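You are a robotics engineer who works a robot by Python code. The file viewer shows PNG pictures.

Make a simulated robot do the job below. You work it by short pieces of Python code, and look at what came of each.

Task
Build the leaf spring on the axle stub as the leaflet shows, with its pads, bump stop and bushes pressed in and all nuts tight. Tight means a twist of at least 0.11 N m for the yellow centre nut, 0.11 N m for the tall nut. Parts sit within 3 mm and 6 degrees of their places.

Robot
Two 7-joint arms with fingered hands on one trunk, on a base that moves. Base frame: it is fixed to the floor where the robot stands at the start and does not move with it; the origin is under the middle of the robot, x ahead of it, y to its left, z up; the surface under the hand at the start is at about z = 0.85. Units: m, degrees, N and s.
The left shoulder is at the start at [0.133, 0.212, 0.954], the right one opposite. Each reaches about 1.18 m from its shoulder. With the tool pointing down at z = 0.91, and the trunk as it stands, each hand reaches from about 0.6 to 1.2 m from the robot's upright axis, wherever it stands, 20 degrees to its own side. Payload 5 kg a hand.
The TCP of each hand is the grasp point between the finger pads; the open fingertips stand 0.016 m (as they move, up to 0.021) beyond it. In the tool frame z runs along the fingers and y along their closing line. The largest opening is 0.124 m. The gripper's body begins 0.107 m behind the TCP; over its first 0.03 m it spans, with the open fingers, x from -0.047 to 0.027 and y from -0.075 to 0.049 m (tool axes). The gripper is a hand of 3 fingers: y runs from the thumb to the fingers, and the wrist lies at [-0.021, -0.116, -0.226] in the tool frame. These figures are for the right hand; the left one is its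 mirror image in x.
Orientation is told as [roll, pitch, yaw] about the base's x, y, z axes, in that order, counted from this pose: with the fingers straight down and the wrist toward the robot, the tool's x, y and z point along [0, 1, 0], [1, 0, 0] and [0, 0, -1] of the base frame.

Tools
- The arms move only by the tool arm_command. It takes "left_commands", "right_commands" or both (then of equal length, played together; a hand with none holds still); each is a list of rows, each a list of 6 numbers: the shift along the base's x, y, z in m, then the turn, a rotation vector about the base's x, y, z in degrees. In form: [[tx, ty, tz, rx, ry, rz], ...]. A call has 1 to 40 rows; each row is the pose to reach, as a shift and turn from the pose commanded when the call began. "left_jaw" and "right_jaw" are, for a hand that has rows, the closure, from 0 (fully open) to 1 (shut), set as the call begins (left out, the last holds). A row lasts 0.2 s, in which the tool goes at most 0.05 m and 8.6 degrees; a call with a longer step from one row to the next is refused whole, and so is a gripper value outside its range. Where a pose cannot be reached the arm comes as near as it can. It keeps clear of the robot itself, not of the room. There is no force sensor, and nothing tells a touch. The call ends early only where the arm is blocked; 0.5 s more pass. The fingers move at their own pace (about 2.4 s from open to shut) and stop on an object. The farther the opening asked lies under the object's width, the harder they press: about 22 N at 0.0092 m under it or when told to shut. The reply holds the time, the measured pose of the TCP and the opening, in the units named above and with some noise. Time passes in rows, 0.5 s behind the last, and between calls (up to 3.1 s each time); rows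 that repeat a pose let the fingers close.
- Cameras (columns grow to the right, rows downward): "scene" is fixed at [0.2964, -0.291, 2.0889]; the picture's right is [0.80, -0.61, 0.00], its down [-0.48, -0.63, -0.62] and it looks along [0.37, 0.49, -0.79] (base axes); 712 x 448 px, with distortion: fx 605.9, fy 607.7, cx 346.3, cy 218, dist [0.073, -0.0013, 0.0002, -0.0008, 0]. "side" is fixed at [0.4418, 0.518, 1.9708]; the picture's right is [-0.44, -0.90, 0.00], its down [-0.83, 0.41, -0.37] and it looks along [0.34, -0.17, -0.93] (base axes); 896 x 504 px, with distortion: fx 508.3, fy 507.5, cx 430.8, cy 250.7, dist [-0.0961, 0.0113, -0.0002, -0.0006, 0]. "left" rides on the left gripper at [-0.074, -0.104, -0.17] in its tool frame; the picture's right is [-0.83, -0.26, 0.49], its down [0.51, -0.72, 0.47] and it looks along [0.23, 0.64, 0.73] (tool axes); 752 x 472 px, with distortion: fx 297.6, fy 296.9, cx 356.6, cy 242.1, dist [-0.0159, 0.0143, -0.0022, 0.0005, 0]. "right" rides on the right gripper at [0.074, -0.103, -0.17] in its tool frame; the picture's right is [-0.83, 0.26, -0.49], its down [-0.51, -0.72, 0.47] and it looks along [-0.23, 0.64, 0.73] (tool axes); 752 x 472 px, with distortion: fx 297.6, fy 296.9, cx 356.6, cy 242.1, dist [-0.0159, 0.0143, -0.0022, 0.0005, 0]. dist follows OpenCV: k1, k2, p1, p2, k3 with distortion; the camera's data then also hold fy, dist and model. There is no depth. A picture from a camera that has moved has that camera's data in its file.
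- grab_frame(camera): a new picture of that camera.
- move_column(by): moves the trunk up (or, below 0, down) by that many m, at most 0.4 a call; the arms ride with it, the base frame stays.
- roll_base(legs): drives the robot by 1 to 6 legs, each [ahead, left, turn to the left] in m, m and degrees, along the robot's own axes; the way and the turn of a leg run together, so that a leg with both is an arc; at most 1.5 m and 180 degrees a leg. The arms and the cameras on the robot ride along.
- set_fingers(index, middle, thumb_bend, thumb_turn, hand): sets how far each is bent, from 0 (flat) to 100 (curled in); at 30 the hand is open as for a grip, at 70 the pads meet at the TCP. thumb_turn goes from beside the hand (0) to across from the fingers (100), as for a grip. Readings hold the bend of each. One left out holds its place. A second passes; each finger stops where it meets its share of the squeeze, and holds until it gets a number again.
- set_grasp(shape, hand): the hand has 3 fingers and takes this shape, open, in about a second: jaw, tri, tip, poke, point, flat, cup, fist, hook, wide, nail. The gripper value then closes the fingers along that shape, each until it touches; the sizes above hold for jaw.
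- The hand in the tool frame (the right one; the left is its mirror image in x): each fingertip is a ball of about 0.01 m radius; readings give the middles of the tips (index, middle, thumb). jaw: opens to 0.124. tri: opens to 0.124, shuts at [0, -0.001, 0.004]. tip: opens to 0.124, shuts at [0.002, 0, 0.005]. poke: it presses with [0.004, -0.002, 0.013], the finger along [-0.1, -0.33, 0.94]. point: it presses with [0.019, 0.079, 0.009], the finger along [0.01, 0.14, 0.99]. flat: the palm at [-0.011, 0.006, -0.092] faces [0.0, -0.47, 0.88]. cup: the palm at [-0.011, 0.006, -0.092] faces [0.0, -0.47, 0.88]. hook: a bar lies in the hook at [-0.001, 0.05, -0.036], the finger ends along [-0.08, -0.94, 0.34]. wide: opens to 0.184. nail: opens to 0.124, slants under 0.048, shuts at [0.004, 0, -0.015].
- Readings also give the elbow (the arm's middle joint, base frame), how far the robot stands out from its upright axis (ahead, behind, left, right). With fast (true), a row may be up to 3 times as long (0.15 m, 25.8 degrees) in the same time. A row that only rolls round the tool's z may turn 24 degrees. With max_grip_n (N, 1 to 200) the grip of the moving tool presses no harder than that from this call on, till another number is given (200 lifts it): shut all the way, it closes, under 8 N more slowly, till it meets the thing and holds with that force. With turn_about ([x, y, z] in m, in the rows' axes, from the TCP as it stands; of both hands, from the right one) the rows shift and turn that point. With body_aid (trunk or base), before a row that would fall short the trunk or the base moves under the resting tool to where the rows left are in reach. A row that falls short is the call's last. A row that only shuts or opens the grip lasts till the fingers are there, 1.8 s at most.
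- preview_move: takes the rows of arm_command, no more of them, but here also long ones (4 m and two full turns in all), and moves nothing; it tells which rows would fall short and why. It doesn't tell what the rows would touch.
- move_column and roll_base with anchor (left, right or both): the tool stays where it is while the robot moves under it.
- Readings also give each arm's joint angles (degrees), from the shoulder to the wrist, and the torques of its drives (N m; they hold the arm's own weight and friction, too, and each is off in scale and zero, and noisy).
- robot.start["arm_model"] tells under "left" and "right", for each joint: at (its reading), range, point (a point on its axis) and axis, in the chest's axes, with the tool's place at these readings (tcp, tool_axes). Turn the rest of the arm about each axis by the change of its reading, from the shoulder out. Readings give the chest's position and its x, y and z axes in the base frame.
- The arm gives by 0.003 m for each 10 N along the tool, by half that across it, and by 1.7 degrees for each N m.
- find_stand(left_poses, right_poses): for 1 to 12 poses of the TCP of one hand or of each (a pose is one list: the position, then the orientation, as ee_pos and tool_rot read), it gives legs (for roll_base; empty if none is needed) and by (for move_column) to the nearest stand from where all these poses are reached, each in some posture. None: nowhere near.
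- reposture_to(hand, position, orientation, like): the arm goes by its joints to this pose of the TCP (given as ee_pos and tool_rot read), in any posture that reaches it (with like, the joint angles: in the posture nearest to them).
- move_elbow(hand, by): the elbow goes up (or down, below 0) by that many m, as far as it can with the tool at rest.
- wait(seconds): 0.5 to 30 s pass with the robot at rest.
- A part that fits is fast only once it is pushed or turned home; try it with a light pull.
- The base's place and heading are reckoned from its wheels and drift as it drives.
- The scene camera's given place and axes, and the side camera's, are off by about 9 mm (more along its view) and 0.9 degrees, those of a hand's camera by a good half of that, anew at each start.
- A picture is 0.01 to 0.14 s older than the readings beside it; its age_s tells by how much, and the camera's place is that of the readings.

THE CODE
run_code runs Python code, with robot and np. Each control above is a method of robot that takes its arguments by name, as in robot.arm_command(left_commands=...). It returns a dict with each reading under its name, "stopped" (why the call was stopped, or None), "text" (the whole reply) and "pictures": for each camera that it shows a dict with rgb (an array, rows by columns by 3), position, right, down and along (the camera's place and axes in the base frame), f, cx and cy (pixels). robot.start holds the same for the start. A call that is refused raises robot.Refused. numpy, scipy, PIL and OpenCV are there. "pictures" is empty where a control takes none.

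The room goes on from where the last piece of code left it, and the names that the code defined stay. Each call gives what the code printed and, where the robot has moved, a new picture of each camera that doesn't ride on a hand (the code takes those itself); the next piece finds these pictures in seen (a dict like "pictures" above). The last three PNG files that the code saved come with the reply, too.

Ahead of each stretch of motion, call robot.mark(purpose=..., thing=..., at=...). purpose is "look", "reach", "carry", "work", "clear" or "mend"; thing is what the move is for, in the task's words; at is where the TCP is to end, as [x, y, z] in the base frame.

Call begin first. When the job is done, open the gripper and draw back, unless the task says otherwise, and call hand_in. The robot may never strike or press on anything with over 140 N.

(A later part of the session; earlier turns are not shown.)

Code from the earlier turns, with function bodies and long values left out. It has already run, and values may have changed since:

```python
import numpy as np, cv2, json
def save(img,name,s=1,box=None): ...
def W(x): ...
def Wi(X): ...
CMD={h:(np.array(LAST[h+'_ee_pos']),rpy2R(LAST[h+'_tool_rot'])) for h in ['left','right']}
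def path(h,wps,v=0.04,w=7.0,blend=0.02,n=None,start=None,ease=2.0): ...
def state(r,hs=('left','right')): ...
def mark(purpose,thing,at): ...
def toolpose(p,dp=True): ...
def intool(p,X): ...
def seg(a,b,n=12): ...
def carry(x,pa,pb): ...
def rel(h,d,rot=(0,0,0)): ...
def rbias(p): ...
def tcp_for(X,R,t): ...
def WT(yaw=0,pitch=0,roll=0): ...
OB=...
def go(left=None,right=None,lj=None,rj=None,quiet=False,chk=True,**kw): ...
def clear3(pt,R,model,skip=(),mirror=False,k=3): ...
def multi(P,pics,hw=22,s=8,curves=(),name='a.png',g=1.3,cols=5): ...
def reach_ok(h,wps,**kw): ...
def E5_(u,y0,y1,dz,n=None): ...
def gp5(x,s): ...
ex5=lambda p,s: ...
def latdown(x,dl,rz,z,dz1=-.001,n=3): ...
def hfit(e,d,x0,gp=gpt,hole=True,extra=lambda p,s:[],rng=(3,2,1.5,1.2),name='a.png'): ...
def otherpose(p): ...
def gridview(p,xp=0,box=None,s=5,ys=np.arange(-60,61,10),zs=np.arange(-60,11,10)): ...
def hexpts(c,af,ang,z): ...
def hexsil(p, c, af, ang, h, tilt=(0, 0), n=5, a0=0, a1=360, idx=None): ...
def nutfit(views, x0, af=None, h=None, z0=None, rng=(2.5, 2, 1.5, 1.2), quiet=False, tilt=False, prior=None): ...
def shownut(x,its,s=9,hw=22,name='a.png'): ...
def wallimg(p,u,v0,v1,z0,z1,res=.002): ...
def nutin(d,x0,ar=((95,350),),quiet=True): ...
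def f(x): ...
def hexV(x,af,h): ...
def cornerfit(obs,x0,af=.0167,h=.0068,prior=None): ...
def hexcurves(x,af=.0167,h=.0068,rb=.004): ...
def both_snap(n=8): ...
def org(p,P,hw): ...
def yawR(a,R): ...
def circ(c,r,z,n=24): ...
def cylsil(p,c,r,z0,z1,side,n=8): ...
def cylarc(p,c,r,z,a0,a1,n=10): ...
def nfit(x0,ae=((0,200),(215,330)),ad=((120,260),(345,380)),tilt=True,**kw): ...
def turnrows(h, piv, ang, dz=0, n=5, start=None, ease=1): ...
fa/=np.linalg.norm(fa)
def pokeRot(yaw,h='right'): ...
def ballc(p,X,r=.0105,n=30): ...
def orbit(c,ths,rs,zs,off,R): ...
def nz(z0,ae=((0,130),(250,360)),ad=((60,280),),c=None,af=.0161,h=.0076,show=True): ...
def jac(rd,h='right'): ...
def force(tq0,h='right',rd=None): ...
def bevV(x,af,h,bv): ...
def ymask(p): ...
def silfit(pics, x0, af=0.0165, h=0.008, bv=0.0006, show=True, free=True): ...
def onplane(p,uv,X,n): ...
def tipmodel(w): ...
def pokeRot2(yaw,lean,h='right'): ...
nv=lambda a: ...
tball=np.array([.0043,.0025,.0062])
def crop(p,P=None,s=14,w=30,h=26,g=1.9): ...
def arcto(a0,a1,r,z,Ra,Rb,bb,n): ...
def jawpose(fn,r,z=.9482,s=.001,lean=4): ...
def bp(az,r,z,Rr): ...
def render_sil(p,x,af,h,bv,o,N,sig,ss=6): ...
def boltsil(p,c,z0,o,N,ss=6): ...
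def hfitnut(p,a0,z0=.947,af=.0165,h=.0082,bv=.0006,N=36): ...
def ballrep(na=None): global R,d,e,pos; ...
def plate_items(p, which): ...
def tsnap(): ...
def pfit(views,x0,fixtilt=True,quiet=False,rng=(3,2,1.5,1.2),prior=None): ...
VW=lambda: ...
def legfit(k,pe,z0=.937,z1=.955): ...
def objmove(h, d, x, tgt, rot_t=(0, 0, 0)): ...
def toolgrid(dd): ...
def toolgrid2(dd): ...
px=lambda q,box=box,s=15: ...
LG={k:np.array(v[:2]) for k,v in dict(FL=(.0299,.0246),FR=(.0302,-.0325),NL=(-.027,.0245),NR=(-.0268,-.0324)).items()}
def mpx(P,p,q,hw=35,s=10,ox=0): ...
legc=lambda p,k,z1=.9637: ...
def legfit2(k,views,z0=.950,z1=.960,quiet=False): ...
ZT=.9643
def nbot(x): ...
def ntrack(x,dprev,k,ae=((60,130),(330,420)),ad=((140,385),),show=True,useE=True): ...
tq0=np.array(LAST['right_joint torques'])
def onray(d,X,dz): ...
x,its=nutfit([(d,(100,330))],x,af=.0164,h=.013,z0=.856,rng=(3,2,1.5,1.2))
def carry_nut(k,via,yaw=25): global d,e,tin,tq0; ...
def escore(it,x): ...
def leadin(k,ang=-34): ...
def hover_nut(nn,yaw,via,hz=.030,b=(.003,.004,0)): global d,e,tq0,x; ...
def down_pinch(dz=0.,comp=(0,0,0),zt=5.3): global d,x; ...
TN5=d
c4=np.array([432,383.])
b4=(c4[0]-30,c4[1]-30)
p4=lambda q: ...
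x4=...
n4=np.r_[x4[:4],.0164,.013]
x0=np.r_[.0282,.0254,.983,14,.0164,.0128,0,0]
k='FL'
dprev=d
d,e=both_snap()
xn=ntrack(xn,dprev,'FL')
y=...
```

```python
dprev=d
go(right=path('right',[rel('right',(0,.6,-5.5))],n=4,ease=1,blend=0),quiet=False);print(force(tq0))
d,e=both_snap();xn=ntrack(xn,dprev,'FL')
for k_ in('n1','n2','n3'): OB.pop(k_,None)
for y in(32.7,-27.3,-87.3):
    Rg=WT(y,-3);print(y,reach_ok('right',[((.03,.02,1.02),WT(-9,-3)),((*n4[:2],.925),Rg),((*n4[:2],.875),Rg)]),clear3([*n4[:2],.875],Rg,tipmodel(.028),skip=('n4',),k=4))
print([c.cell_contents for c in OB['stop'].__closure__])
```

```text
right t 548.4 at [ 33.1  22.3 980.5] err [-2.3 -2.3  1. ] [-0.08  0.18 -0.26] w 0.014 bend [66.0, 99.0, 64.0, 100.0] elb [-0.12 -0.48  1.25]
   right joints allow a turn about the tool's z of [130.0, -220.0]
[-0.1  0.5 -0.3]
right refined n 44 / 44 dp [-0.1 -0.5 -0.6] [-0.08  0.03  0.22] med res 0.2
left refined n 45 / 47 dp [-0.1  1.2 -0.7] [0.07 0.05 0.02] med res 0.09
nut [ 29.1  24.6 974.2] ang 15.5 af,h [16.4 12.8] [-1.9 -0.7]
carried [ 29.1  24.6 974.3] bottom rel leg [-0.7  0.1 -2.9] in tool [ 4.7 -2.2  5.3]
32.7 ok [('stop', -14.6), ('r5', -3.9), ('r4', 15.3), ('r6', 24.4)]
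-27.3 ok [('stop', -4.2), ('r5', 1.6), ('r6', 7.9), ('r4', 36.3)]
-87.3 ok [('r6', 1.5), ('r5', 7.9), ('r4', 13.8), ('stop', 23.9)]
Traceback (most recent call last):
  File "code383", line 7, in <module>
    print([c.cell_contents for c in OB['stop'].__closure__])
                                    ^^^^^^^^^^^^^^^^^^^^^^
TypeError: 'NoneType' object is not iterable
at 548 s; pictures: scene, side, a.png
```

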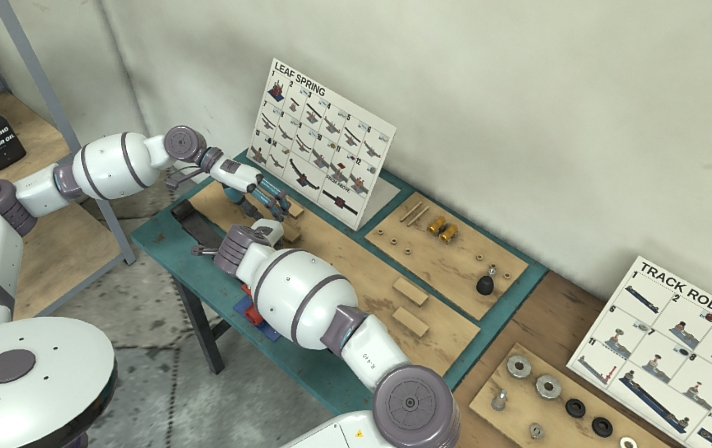

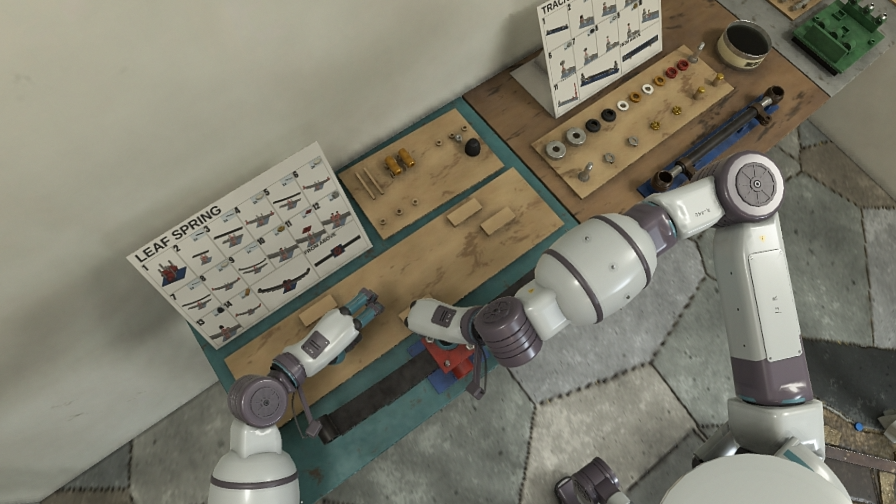

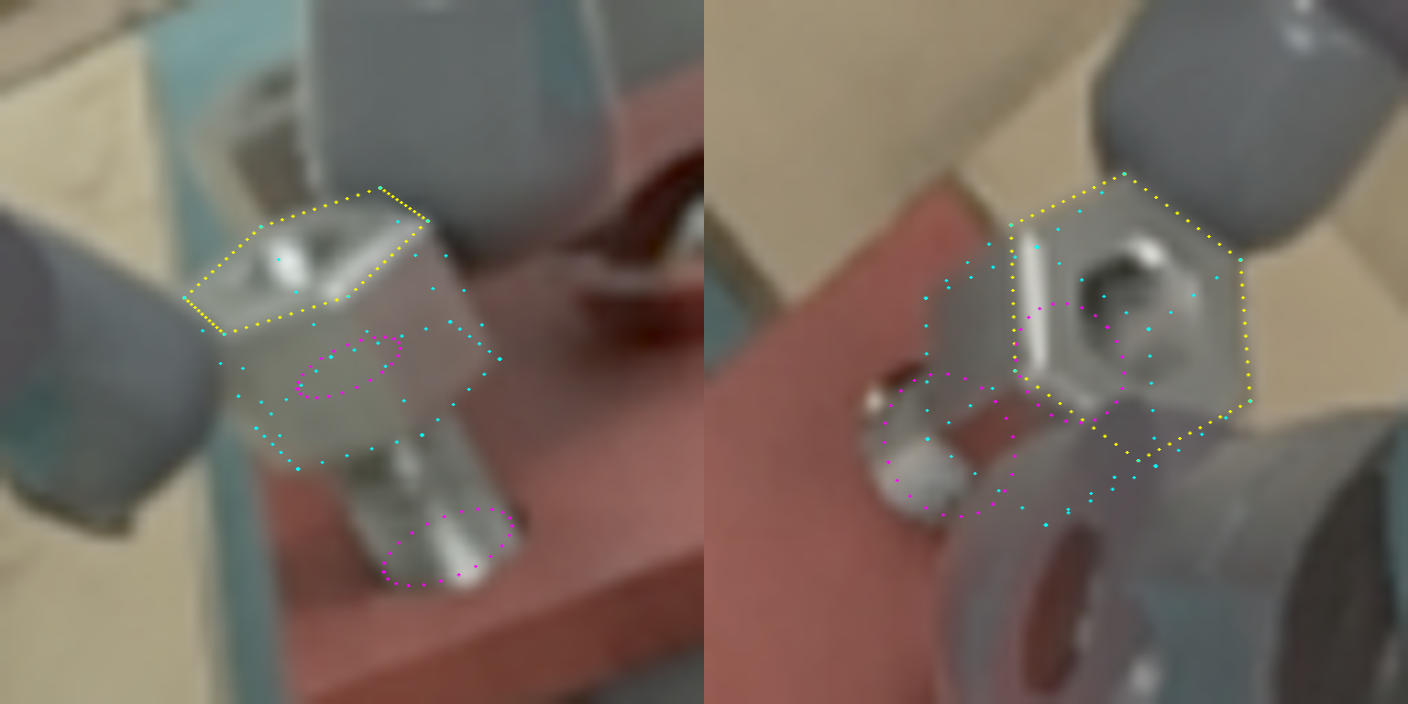

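```python
leadin('FL')
hover_nut(n4,-89,[((.22,-.15,1.0),WT(-50,-3))],b=(.002,.004,0),hz=.031)
```

```text
right t 550.3 at [ 30.5  18.8 972.9] err [-2.8 -5.1 -0.6] [ 0.24  0.26 -0.15] w 0.0121 bend [66.0, 100.0, 64.0, 100.0] elb [-0.1  -0.42  1.27]
   right joints allow a turn about the tool's z of [100.0, -260.0]
[-0.2 -1.5  1.3]
right t 552.1 at [ 30.5  20.6 973.7] err [-2.8 -3.3 -0.3] [0.05 0.3  0.04] w 0.0279 bend [60.0, 93.0, 60.0, 100.0] elb [-0.1  -0.42  1.27]
   right joints allow a turn about the tool's z of [100.0, -260.0]
right t 556.6 at [ 421.3 -348.7  899.5] err [-2.5 -3.6 -0.4] [-0.1  -0.2   0.25] w 0.0273 bend [60.0, 93.0, 60.0, 100.0] elb [-0.04 -0.26  1.12]
   right joints allow a turn about the tool's z of [0.0, -140.0]
right refined n 4 / 4 dp [ 3.3 -0.6  0.5] [ 0.01 -0.03  0.04] med res 0.59
right true [ 421.1 -348.4  900.4] rpy [  0.31  -3.19 -88.83] off cmd [-2.6 -3.3  0.5]
nut [ 422.8 -350.9  869. ] ang 23.9 af,h [16.4 13. ] []
in tool [-2.1  0.  31.9]
left refined n 51 / 53 dp [ 0.   1.2 -0.8] [0.06 0.04 0.  ] med res 0.07
at 557 s; pictures: scene, side, a.png, b.png
```

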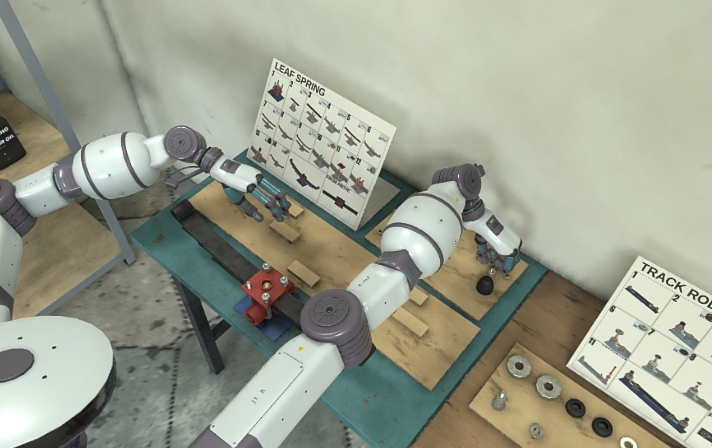

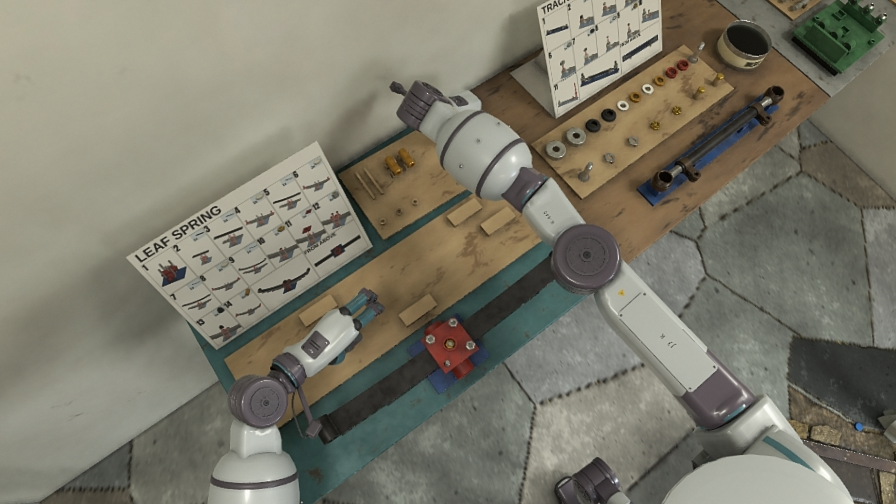

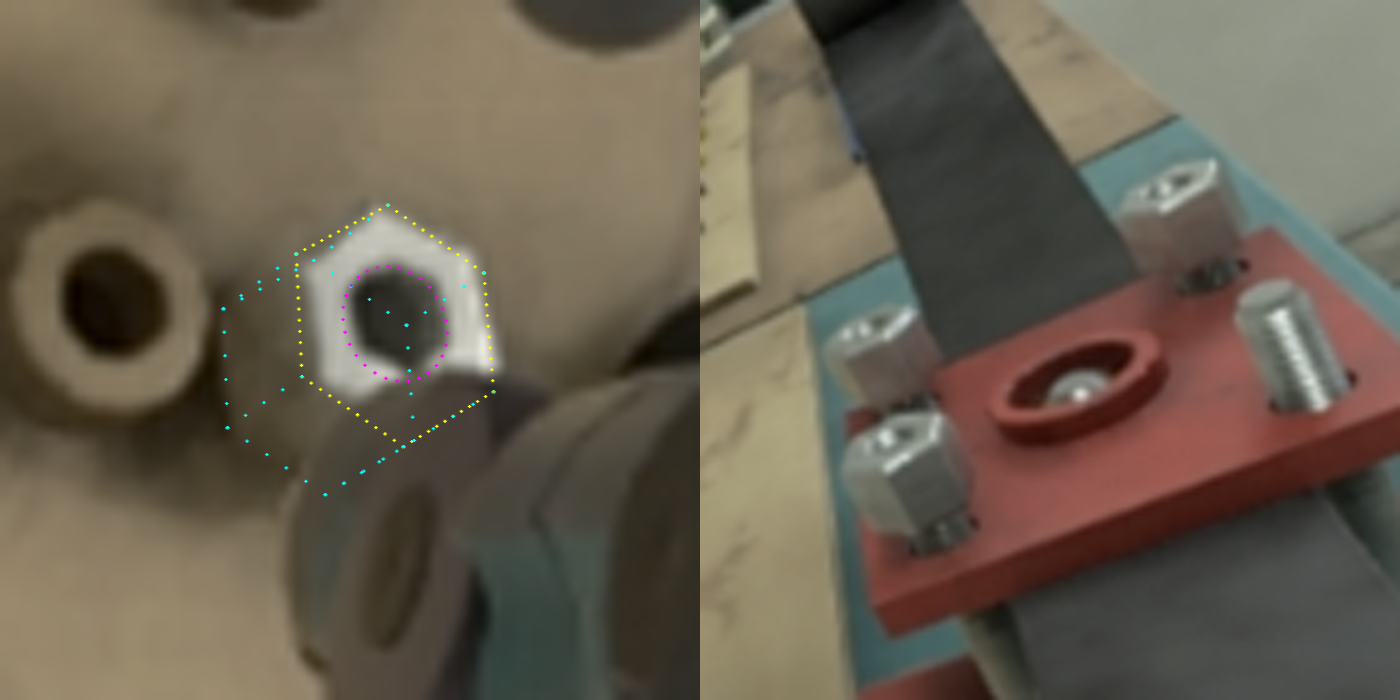

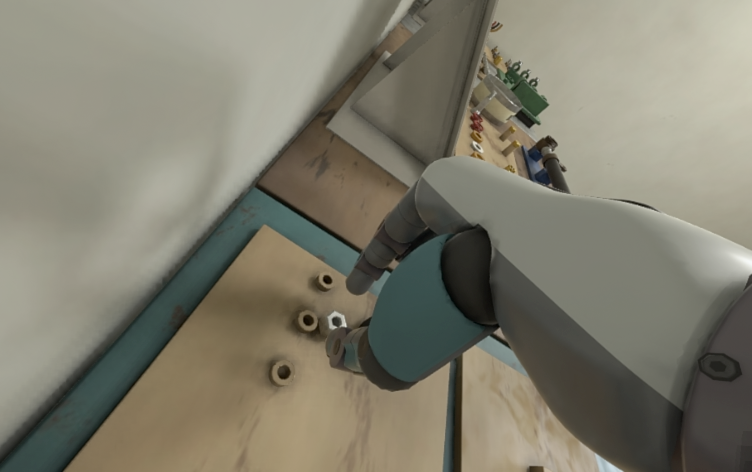

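```python
x[3]=28;n4=x.copy();TN6=d
down_pinch(dz=-2.,zt=5.8)
```

```text
[ -2.1865   0.0657 -24.1545]
right t 558.1 at [ 418.9 -350.3  876.2] err [-2.6 -5.3  0.4] [ 0.01 -0.3   0.06] w 0.0275 bend [60.0, 93.0, 60.0, 100.0] elb [-0.04 -0.28  1.12]
   right joints allow a turn about the tool's z of [0.0, -150.0]
[-0.4 -0.5 -2.6]
right refined n 3 / 3 dp [ 4.7 -1.5 -0.6] [ 0.   -0.02  0.04] med res 0.25
right true [ 417.8 -348.2  877.4] rpy [  0.28  -2.99 -88.99] off cmd [-3.7 -3.2  1.6]
[[2.0, 24.0, 5.0], [-12.0, -4.0, -56.0], [-0.0, -25.0, 3.0]]
nut [ 423.7 -350.8  869. ] ang 35.7 af,h [16.4 13. ] []
in tool [ 1.8 -0.4  5.9]
right t 559.6 at [ 419.  -349.9  876. ] err [-2.5 -4.9  0.2] [ 0.11 -0.3   0.16] w 0.0148 bend [66.0, 97.0, 63.0, 100.0] elb [-0.05 -0.28  1.12]
   right joints allow a turn about the tool's z of [0.0, -150.0]
[-0.4 -1.1 -2.8] [[3.0, 15.0, 4.0], [-12.0, -5.0, -63.0], [0.0, -21.0, 3.0]]
right refined n 3 / 3 dp [ 4.4 -1.6 -0.4] [ 0.   -0.02  0.09] med res 0.51
at 560 s; pictures: scene, side, a.png
```

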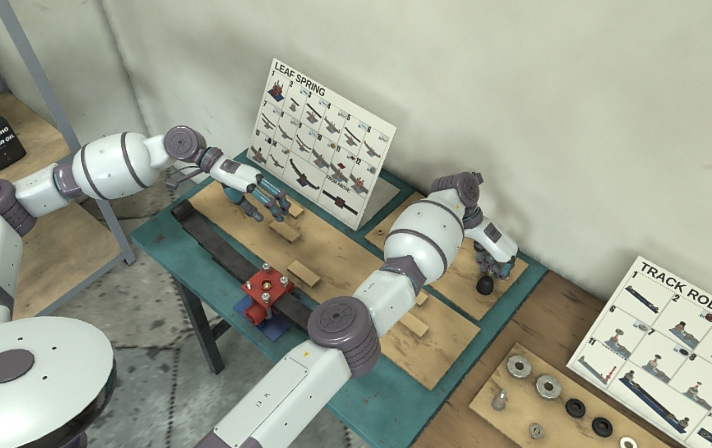

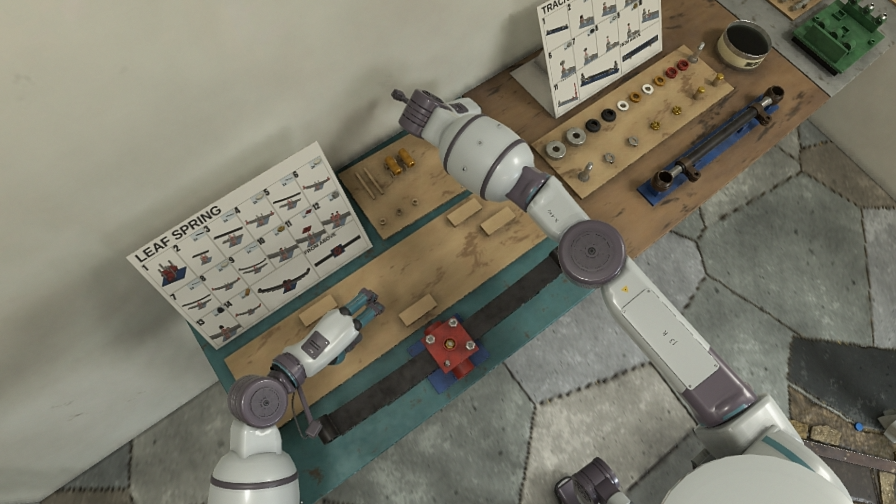

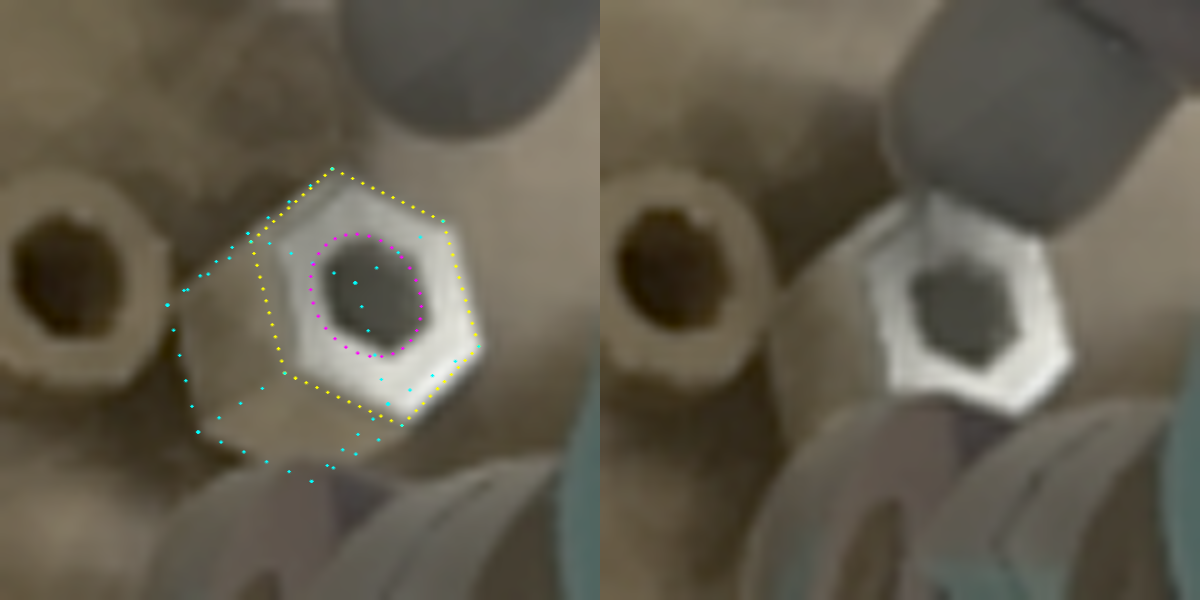

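```python
tin=np.array([.002,-.001,.0058])
xn=carry_nut('NL',[((.2,-.16,1.015),WT(-32,-3))],yaw=20)
```

```text
right t 560.7 at [ 419.2 -349.1  888.9] err [-2.3 -4.1 -0.9] [-0.1  -0.2   0.15] w 0.0147 bend [65.0, 99.0, 63.0, 100.0] elb [-0.05 -0.28  1.12]
   right joints allow a turn about the tool's z of [0.0, -150.0]
right t 565.4 at [-25.2  23.4 988.9] err [-1.8 -1.9 -1. ] [0.09 0.03 0.05] w 0.0124 bend [66.0, 100.0, 64.0, 100.0] elb [-0.12 -0.48  1.27]
   right joints allow a turn about the tool's z of [110.0, -240.0]
right refined n 42 / 42 dp [ 0.3 -1.  -2.4] [-0.15 -0.07  0.09] med res 0.14
left refined n 51 / 53 dp [-0.1  1.1 -0.7] [0.08 0.06 0.02] med res 0.07
[-0.0022 -0.0017 -0.0011]
1.397 [-28.1  27.6 982.9] [6.9 0.4 4.4]
1.348 [-28.8  27.8 983. ] [11.  -1.   1.9]
1.345 [-28.9  27.9 983.1] [10.7 -2.1  2. ]
1.33 [-28.3  27.7 982.9] [10.5  0.6  3.8]
bottom rel leg [-2.1  3.8  5.8] in tool [ 4.6 -1.2  5.9]
at 565 s; pictures: scene, side, a.png
```

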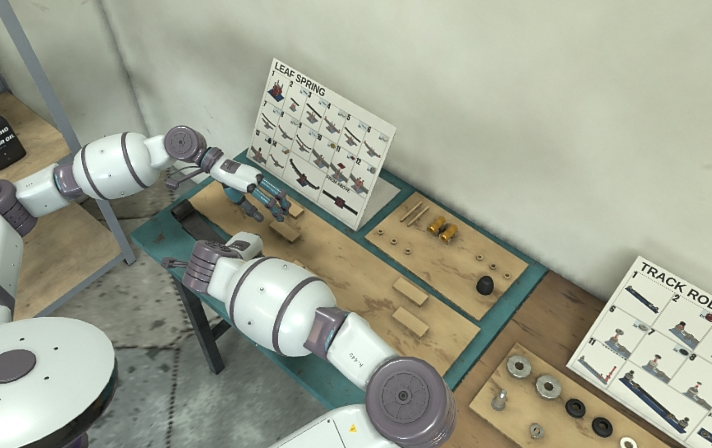

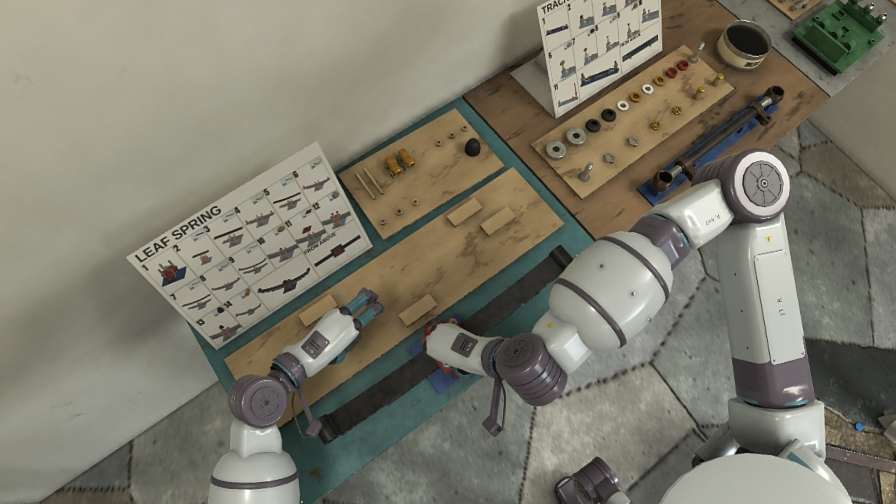

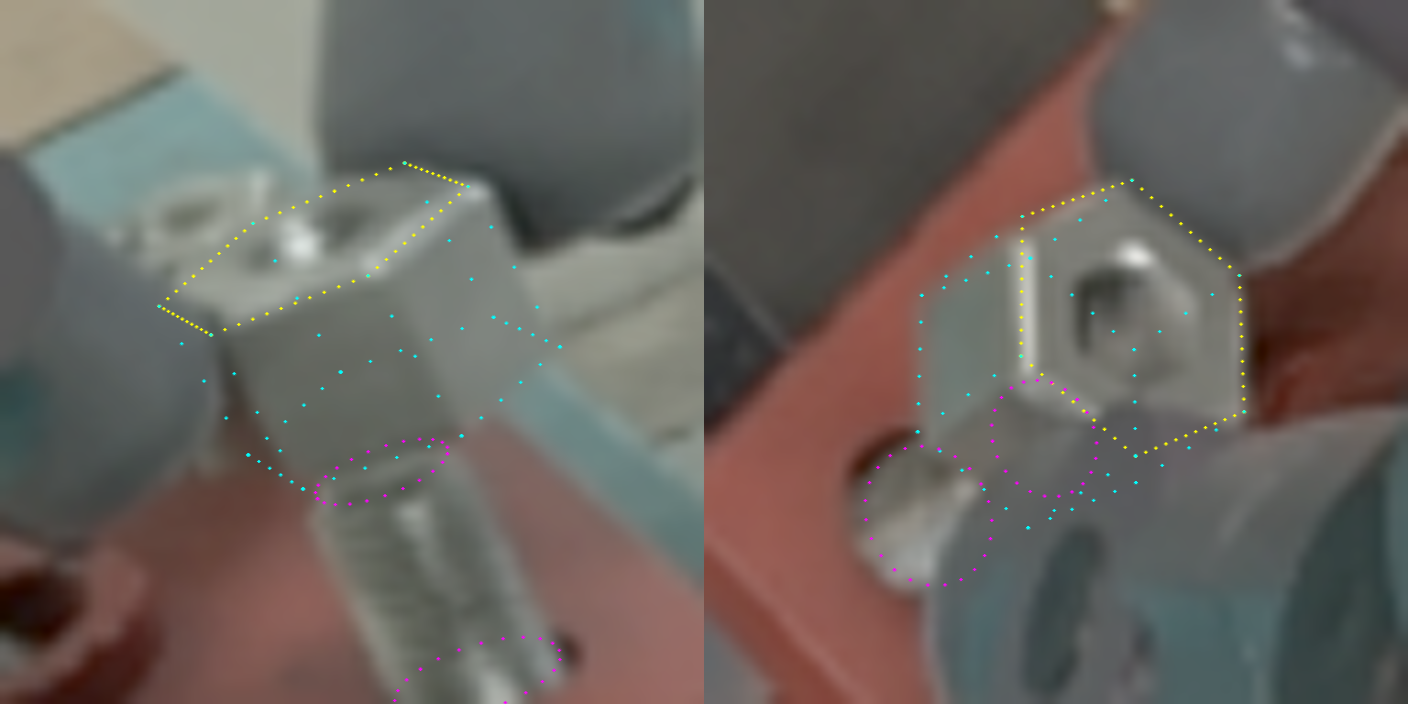

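```python
dprev=d;xn[0]=-.0287;xn[7]=2
yb=np.r_[-.0291,.0276,.9701,0,0,0]
go(right=path('right',[rel('right',(2.1,-3.3,-5.0))],n=3,ease=1),quiet=False);print(force(tq0))
d,e=both_snap();xn=ntrack(xn,dprev,'NL')
print('carried bottom',np.round((carry(yb,dprev,d)[:3]-np.r_[LG['NL'],ZT])*1000,1))
```

```text
right t 566.3 at [-22.3  19.2 983.4] err [-1.  -2.8 -1.5] [0.15 0.16 0.05] w 0.0124 bend [66.0, 99.0, 64.0, 100.0] elb [-0.12 -0.48  1.26]
   right joints allow a turn about the tool's z of [110.0, -240.0]
[-0.4 -0.3  1.1]
right refined n 45 / 45 dp [-0.4 -0.2 -0.5] [-0.09 -0.03  0.07] med res 0.18
left refined n 50 / 52 dp [-0.1  1.1 -0.8] [0.08 0.05 0.02] med res 0.08
nut [-27.1  24.2 978.3] ang 10.1 af,h [16.4 12.8] [-3.4  3. ]
carried [-26.8  23.8 978. ] bottom rel leg [-0.7 -0.4  1.3] in tool [ 5.3 -1.8  5.5]
carried bottom [-0.2 -0.   0.9]
at 566 s; pictures: scene, side, a.png
```

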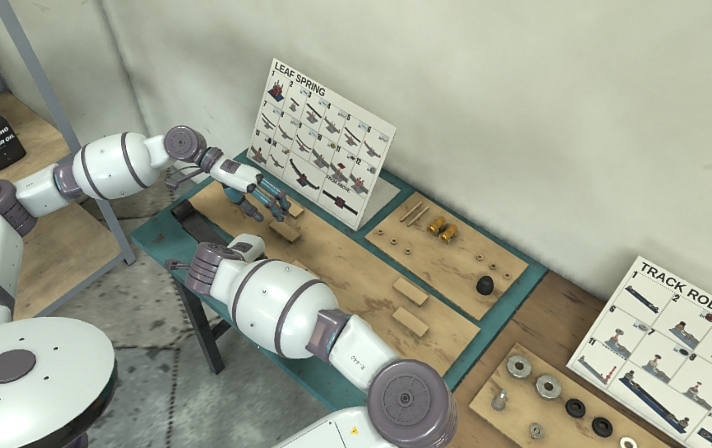

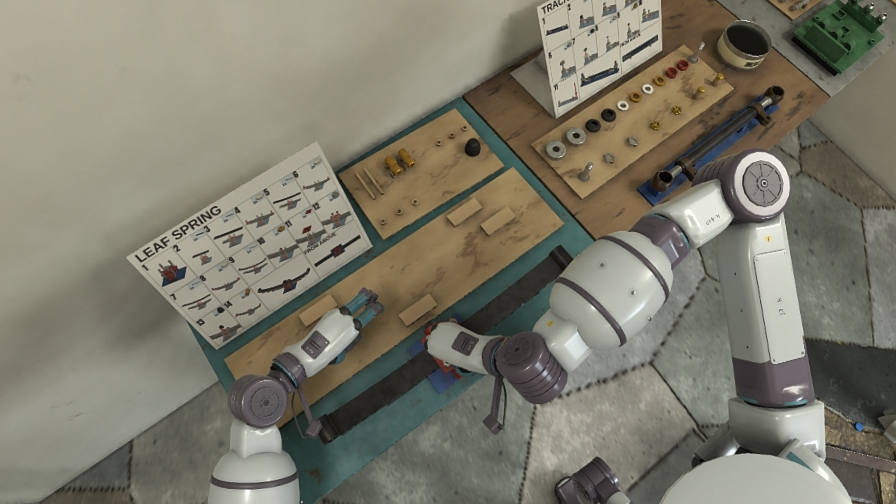

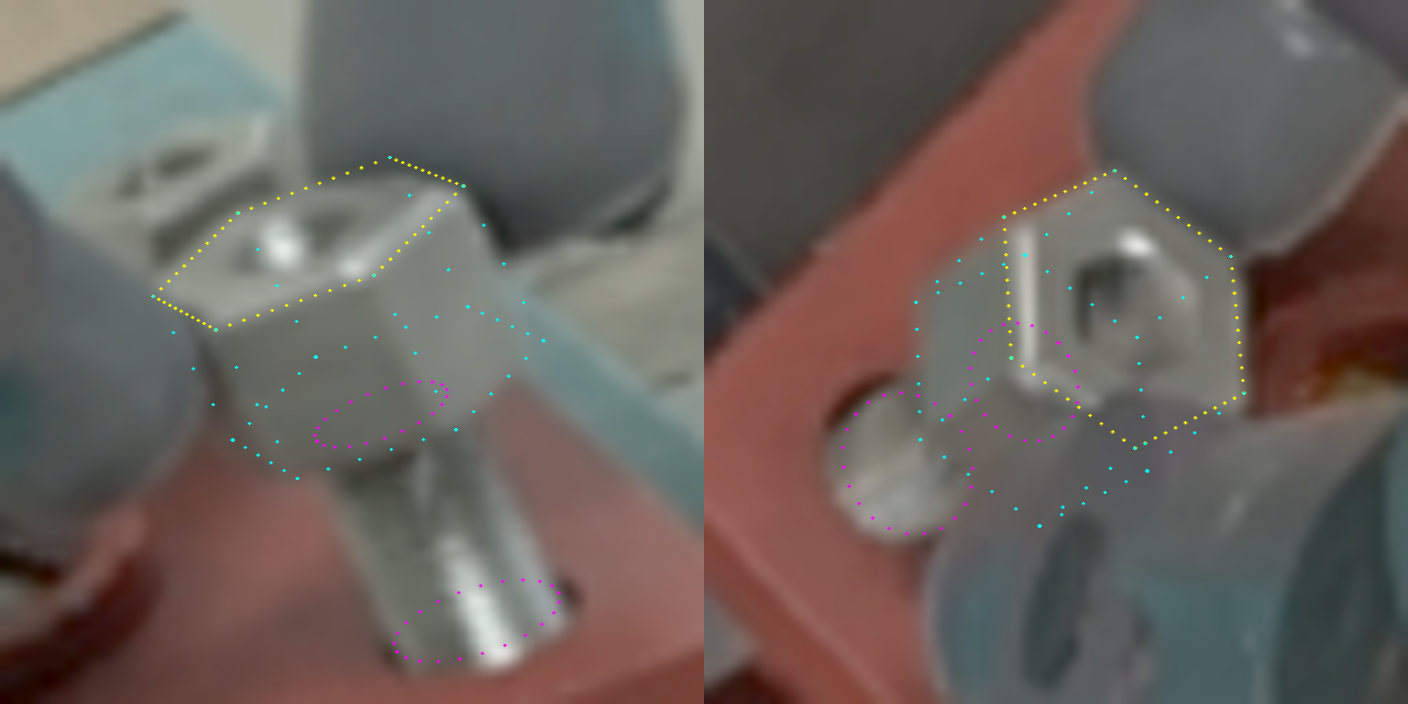

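```python
dprev=d;xn[6]=0
go(right=path('right',[rel('right',(.4,.3,-5.2))],n=4,ease=1,blend=0),quiet=False);print(force(tq0))
d,e=both_snap();xn=ntrack(xn,dprev,'NL')
```

```text
right t 567.5 at [-24.5  20.  979.5] err [-3.6 -2.3 -0.2] [0.25 0.2  0.16] w 0.0125 bend [65.0, 99.0, 64.0, 100.0] elb [-0.12 -0.48  1.27]
   right joints allow a turn about the tool's z of [110.0, -240.0]
[-1.1 -0.9  1.7]
right refined n 40 / 40 dp [-0.4 -0.2 -1.7] [-0.06  0.02  0.07] med res 0.16
left refined n 52 / 54 dp [-0.1  1.  -0.6] [0.08 0.06 0.03] med res 0.09
nut [-27.5  23.9 972.8] ang 12.8 af,h [16.4 12.8] [1.6 0.4]
carried [-27.5  24.  972.7] bottom rel leg [-0.6  0.3 -4.3] in tool [ 5.1 -1.9  5.3]
at 568 s; pictures: scene, side, a.png
```

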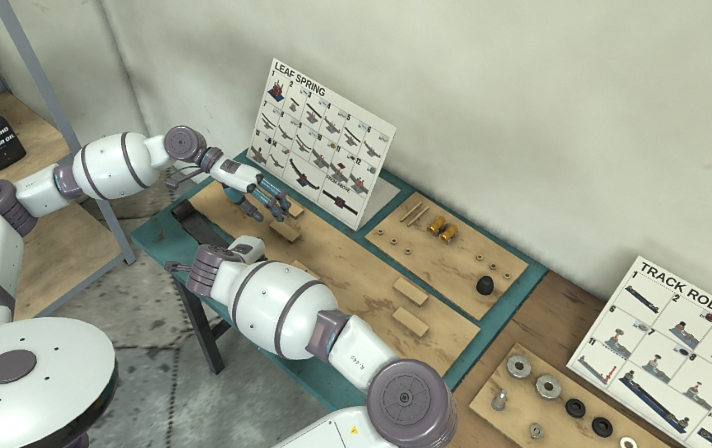

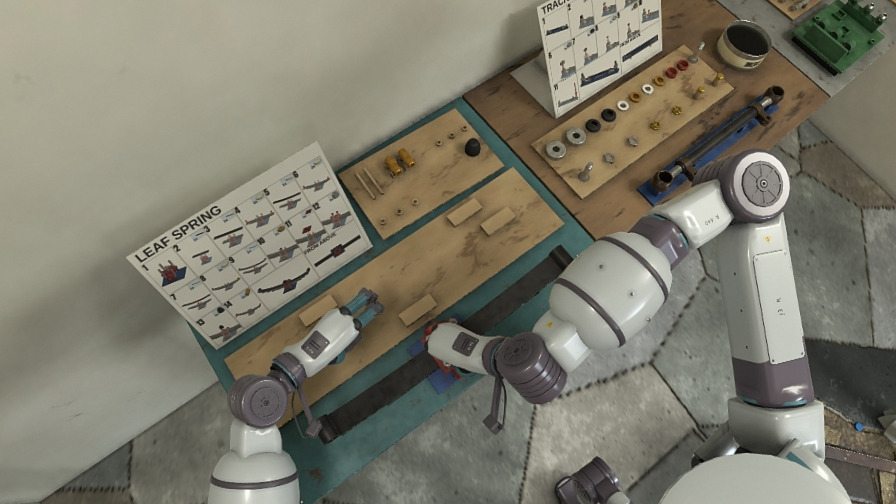

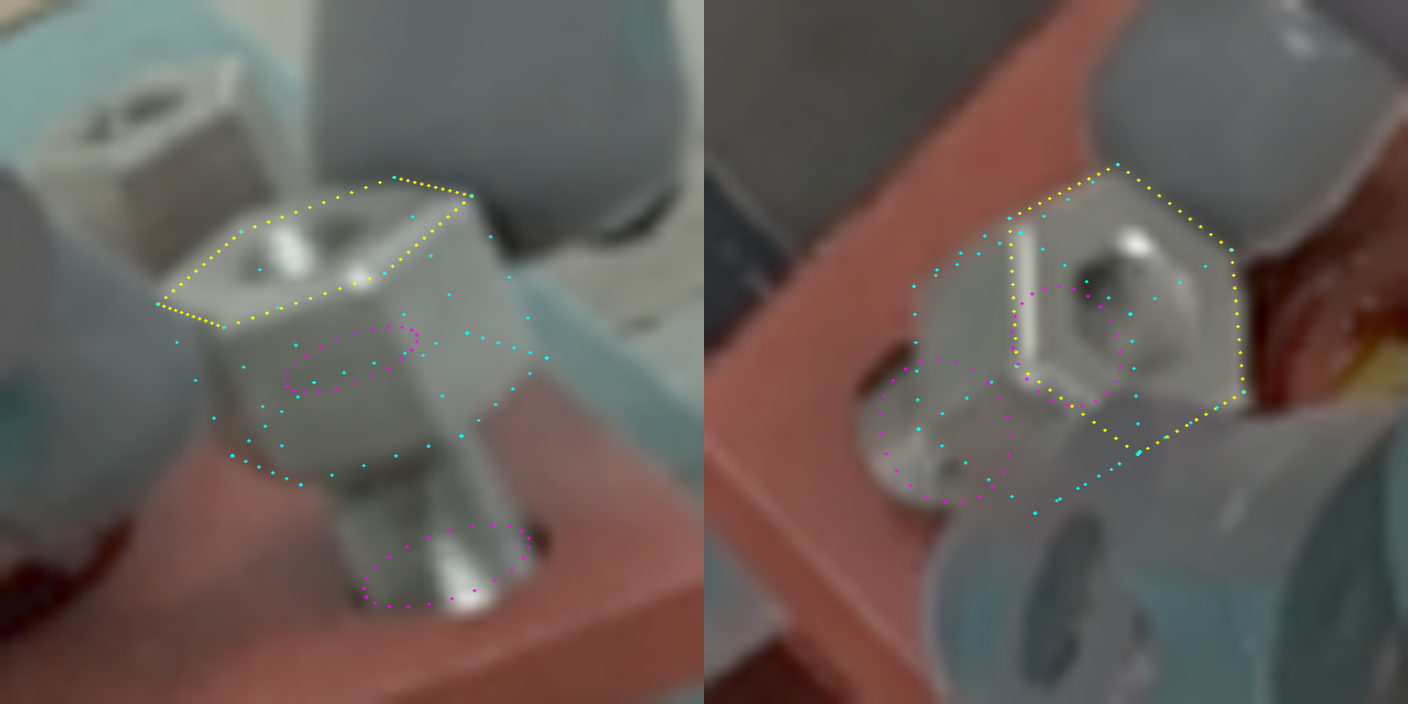

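```python
leadin('NL',-30)
ims=[]
for k in(21,23,31,48):
    p=globals()['E%d'%k];dd=globals()['D%d'%k];pos,R=toolpose(dd)
    B=pos+R@tball
    ims.append(multi(Wi(B)+[0,0,.008],[p],hw=45,s=7,g=2.0,curves=[ballc(p,B,.0086),seg(B-[0,0,.02],B+[0,0,.02],9)],name=None))
save(np.vstack([np.hstack(ims[:2]),np.hstack(ims[2:])]),'a.png');print(fa,tball)
```

```text
right t 569.4 at [-26.4  19.2 973.4] err [-2.9 -2.8 -0.3] [ 0.2  -0.03  0.25] w 0.0131 bend [66.0, 100.0, 64.0, 100.0] elb [-0.1  -0.41  1.29]
   right joints allow a turn about the tool's z of [80.0, -270.0]
[ 1.  -3.   2.4]
right t 571.2 at [-25.9  19.9 974.6] err [-2.4 -2.   0.4] [ 0.08 -0.12  0.25] w 0.0276 bend [60.0, 93.0, 61.0, 100.0] elb [-0.1  -0.41  1.29]
   right joints allow a turn about the tool's z of [80.0, -270.0]
Traceback (most recent call last):
  File "code389", line 4, in <module>
    p=globals()['E%d'%k];dd=globals()['D%d'%k];pos,R=toolpose(dd)
                            ~~~~~~~~~^^^^^^^^^
KeyError: 'D31'
at 571 s; pictures: scene, side
```

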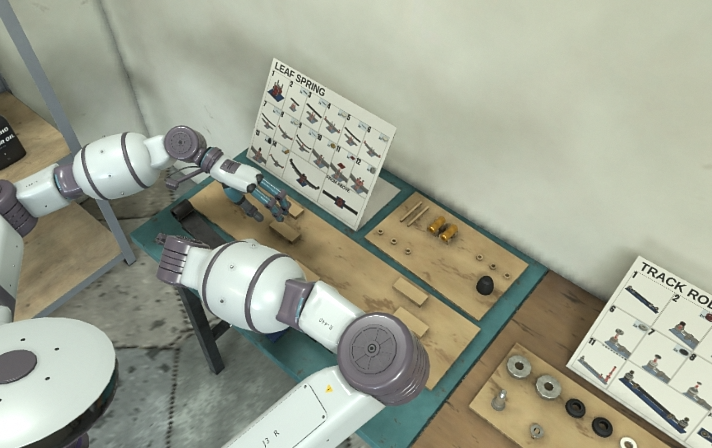

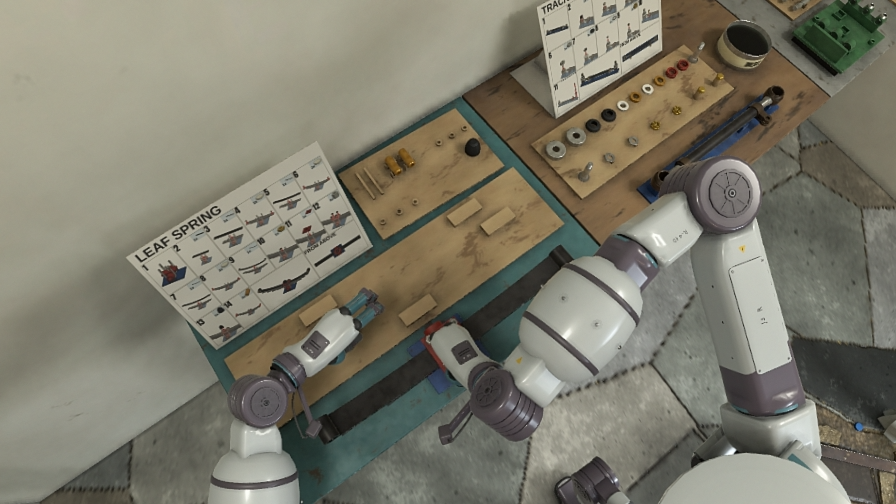

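```python
ims=[]
for k in(21,23,48,47):
    p=globals()['E%d'%k];dd=globals()['D%d'%k];pos,R=toolpose(dd)
    B=pos+R@(np.array(p['rd']['right_fingertips'][0])+[-.0002,.0008,.002])
    ims.append(multi(Wi(B)+[0,0,.008],[p],hw=45,s=7,g=2.0,curves=[ballc(p,B,.0086),seg(B-[0,0,.02],B+[0,0,.02],9)],name=None))
save(np.vstack([np.hstack(ims[:2]),np.hstack(ims[2:])]),'a.png');print(fa,tball)
d,e=both_snap();multi(np.r_[LG['NL'],.962],[e,d],hw=45,s=7,g=1.7,name='b.png');
```

```text
[-0.0999 -0.3296  0.9388] [0.0043 0.0025 0.0062]
right refined n 52 / 52 dp [-1.3  0.1 -1.1] [ 0.07 -0.14  0.09] med res 0.2
left refined n 51 / 53 dp [-0.1  1.1 -0.6] [0.08 0.06 0.03] med res 0.07
at 571 s; pictures: a.png, b.png
```

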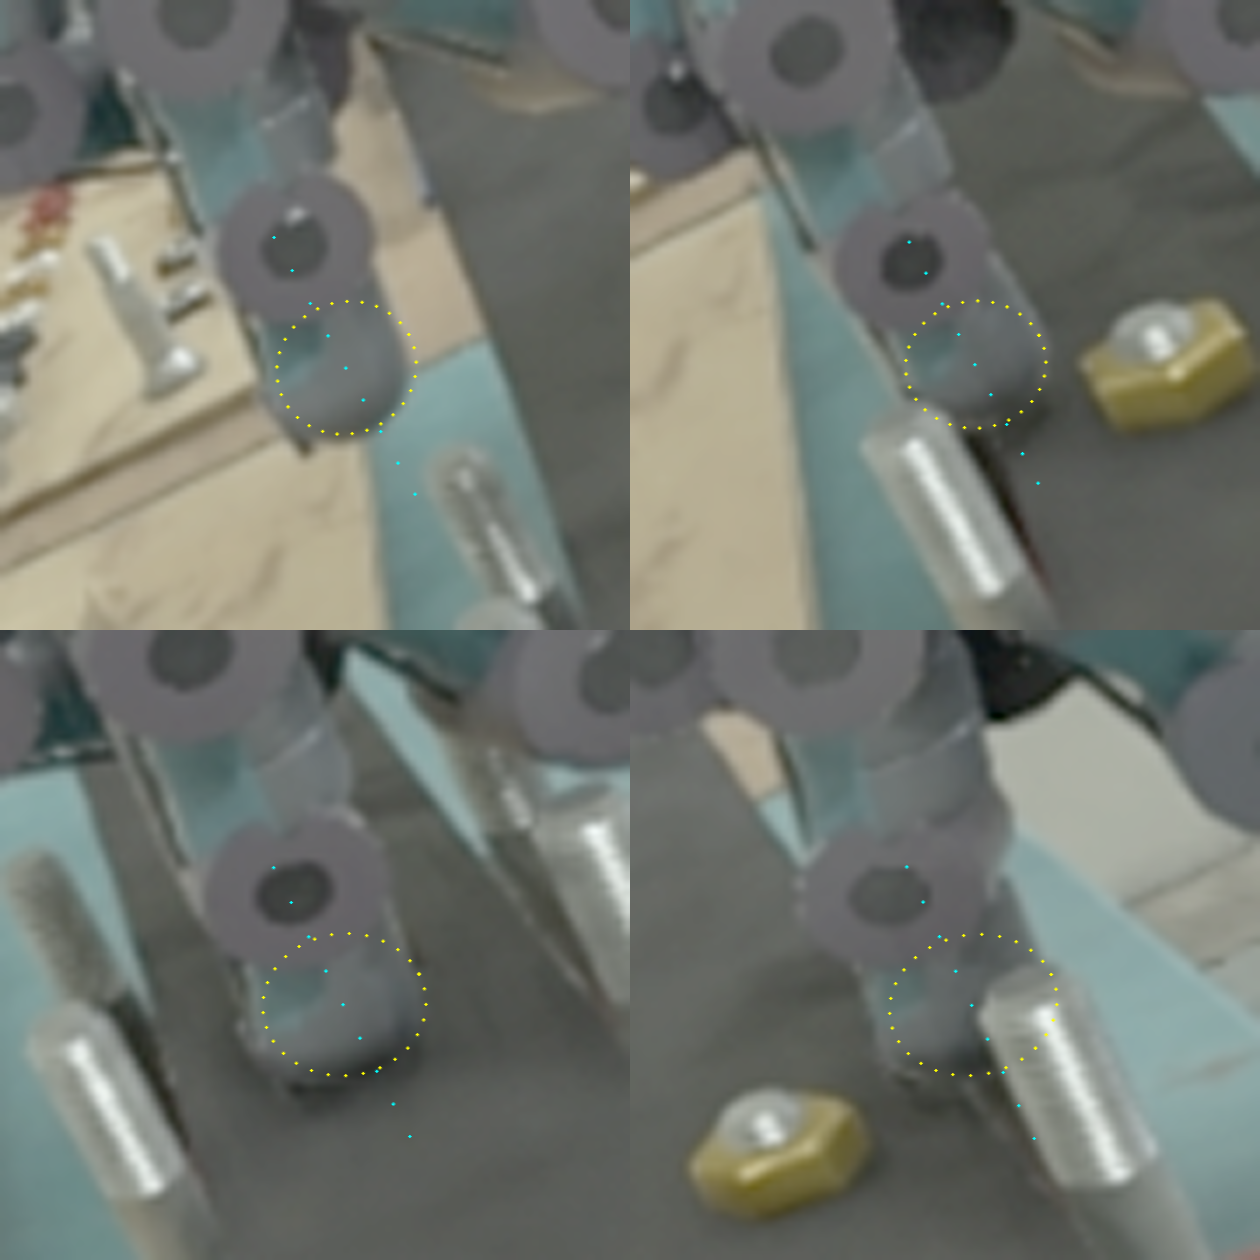

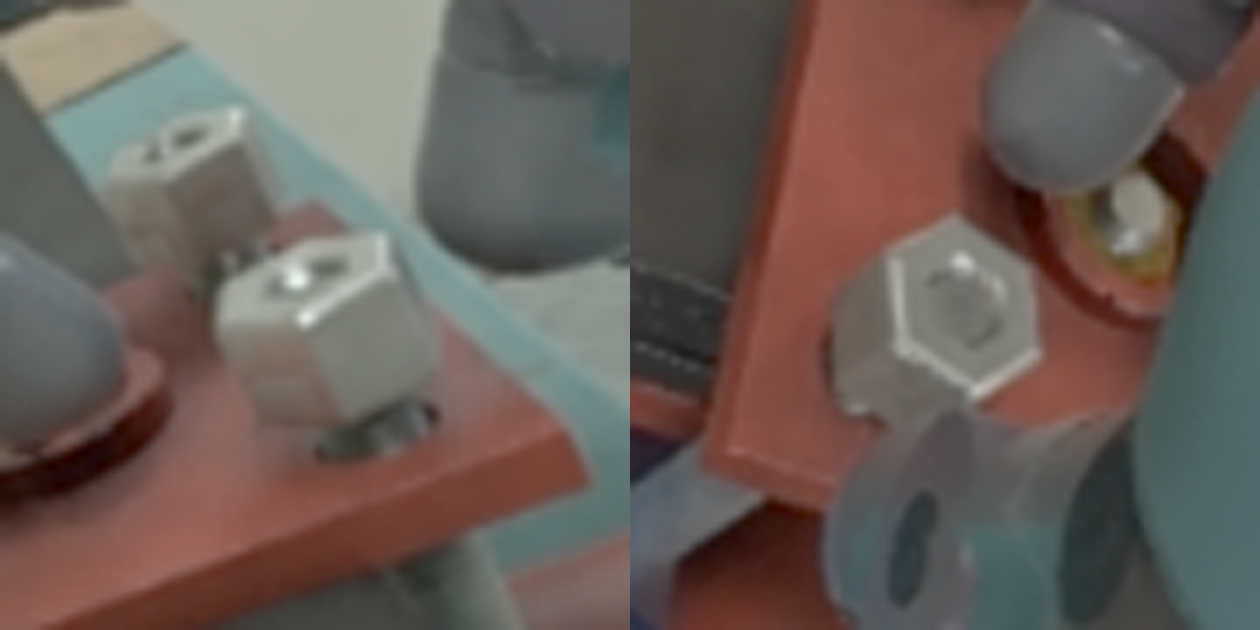

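```python
RO=pokeRot2(20,0);tb=tball+[0,.0007,0]
def obp(k,az,r,z,Rr=None,b=None): 
    Rr=RO if Rr is None else Rr
    return (tcp_for(np.r_[LG[k],0]+r*nv(az)+[0,0,z],Rr,tb)-(BO if b is None else b),Rr)
BO=np.array([-.0025,-.0027,-.0008])
mark('clear','tall nut',obp('NL',135,.024,1.008)[0])
p0=Wi(CMD['right'][0])
go(right=path('right',[(p0+[0,0,.022],),obp('NL',150,.024,1.008)],v=.03,w=7,blend=.015),quiet=False)
LAST=robot.set_grasp(shape='poke',hand='right');state(LAST,['right'])
mark('reach','tall nut',obp('NL',150,.024,.9645)[0])
go(right=path('right',[obp('NL',150,.024,.9645)],n=7,ease=2),rj=1.,max_grip_n=200,quiet=False)
tq0=np.array(LAST['right_joint torques'])
d,e=both_snap();pos,R=toolpose(d);print(rbias(d)[0],np.round(np.array(LAST['right_fingertips'])*1000).tolist())
B=pos+R@tb;print('ball rel',np.round((Wi(B)-np.r_[LG['NL'],0])*1000,1))
multi(np.r_[LG['NL'],.965]+.012*nv(150),[e,d],hw=60,s=6,g=1.7,name='a.png',curves=lambda p:[ballc(p,B,.009)]);
```

```text
right t 573.3 at [ -51.5   29.8 1012.1] err [-3.1 -2.6 -1. ] [-0.26 -0.04 -0.26] w 0.0277 bend [60.0, 93.0, 61.0, 100.0] elb [-0.13 -0.5   1.27]
   right joints allow a turn about the tool's z of [80.0, -60.0]
right t 574.9 at [ -51.6   29.4 1012.2] err [-3.2 -3.  -0.9] [-0.17 -0.01 -0.12] w 0.0 bend [65.0, 90.0, 100.0, 94.0] elb [-0.13 -0.5   1.27]
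right t 576.6 at [-52.7  29.6 968.6] err [-4.2 -2.8 -1. ] [-0.08  0.02 -0.09] w 0.0 bend [71.0, 93.0, 100.0, 100.0] elb [-0.12 -0.49  1.25]
   right joints allow a turn about the tool's z of [70.0, -60.0]
right refined n 17 / 17 dp [-1.1 -0.4 -2.2] [-0.05 -0.06  0.12] med res 0.18
left refined n 51 / 53 dp [-0.1  1.2 -0.7] [0.07 0.05 0.02] med res 0.08
[-0.005  -0.0028 -0.0015] [[4.0, 1.0, 5.0], [-12.0, -4.0, -58.0], [9.0, -5.0, -49.0]]
ball rel [-23.2  11.8 963.8]
at 577 s; pictures: scene, side, a.png
```

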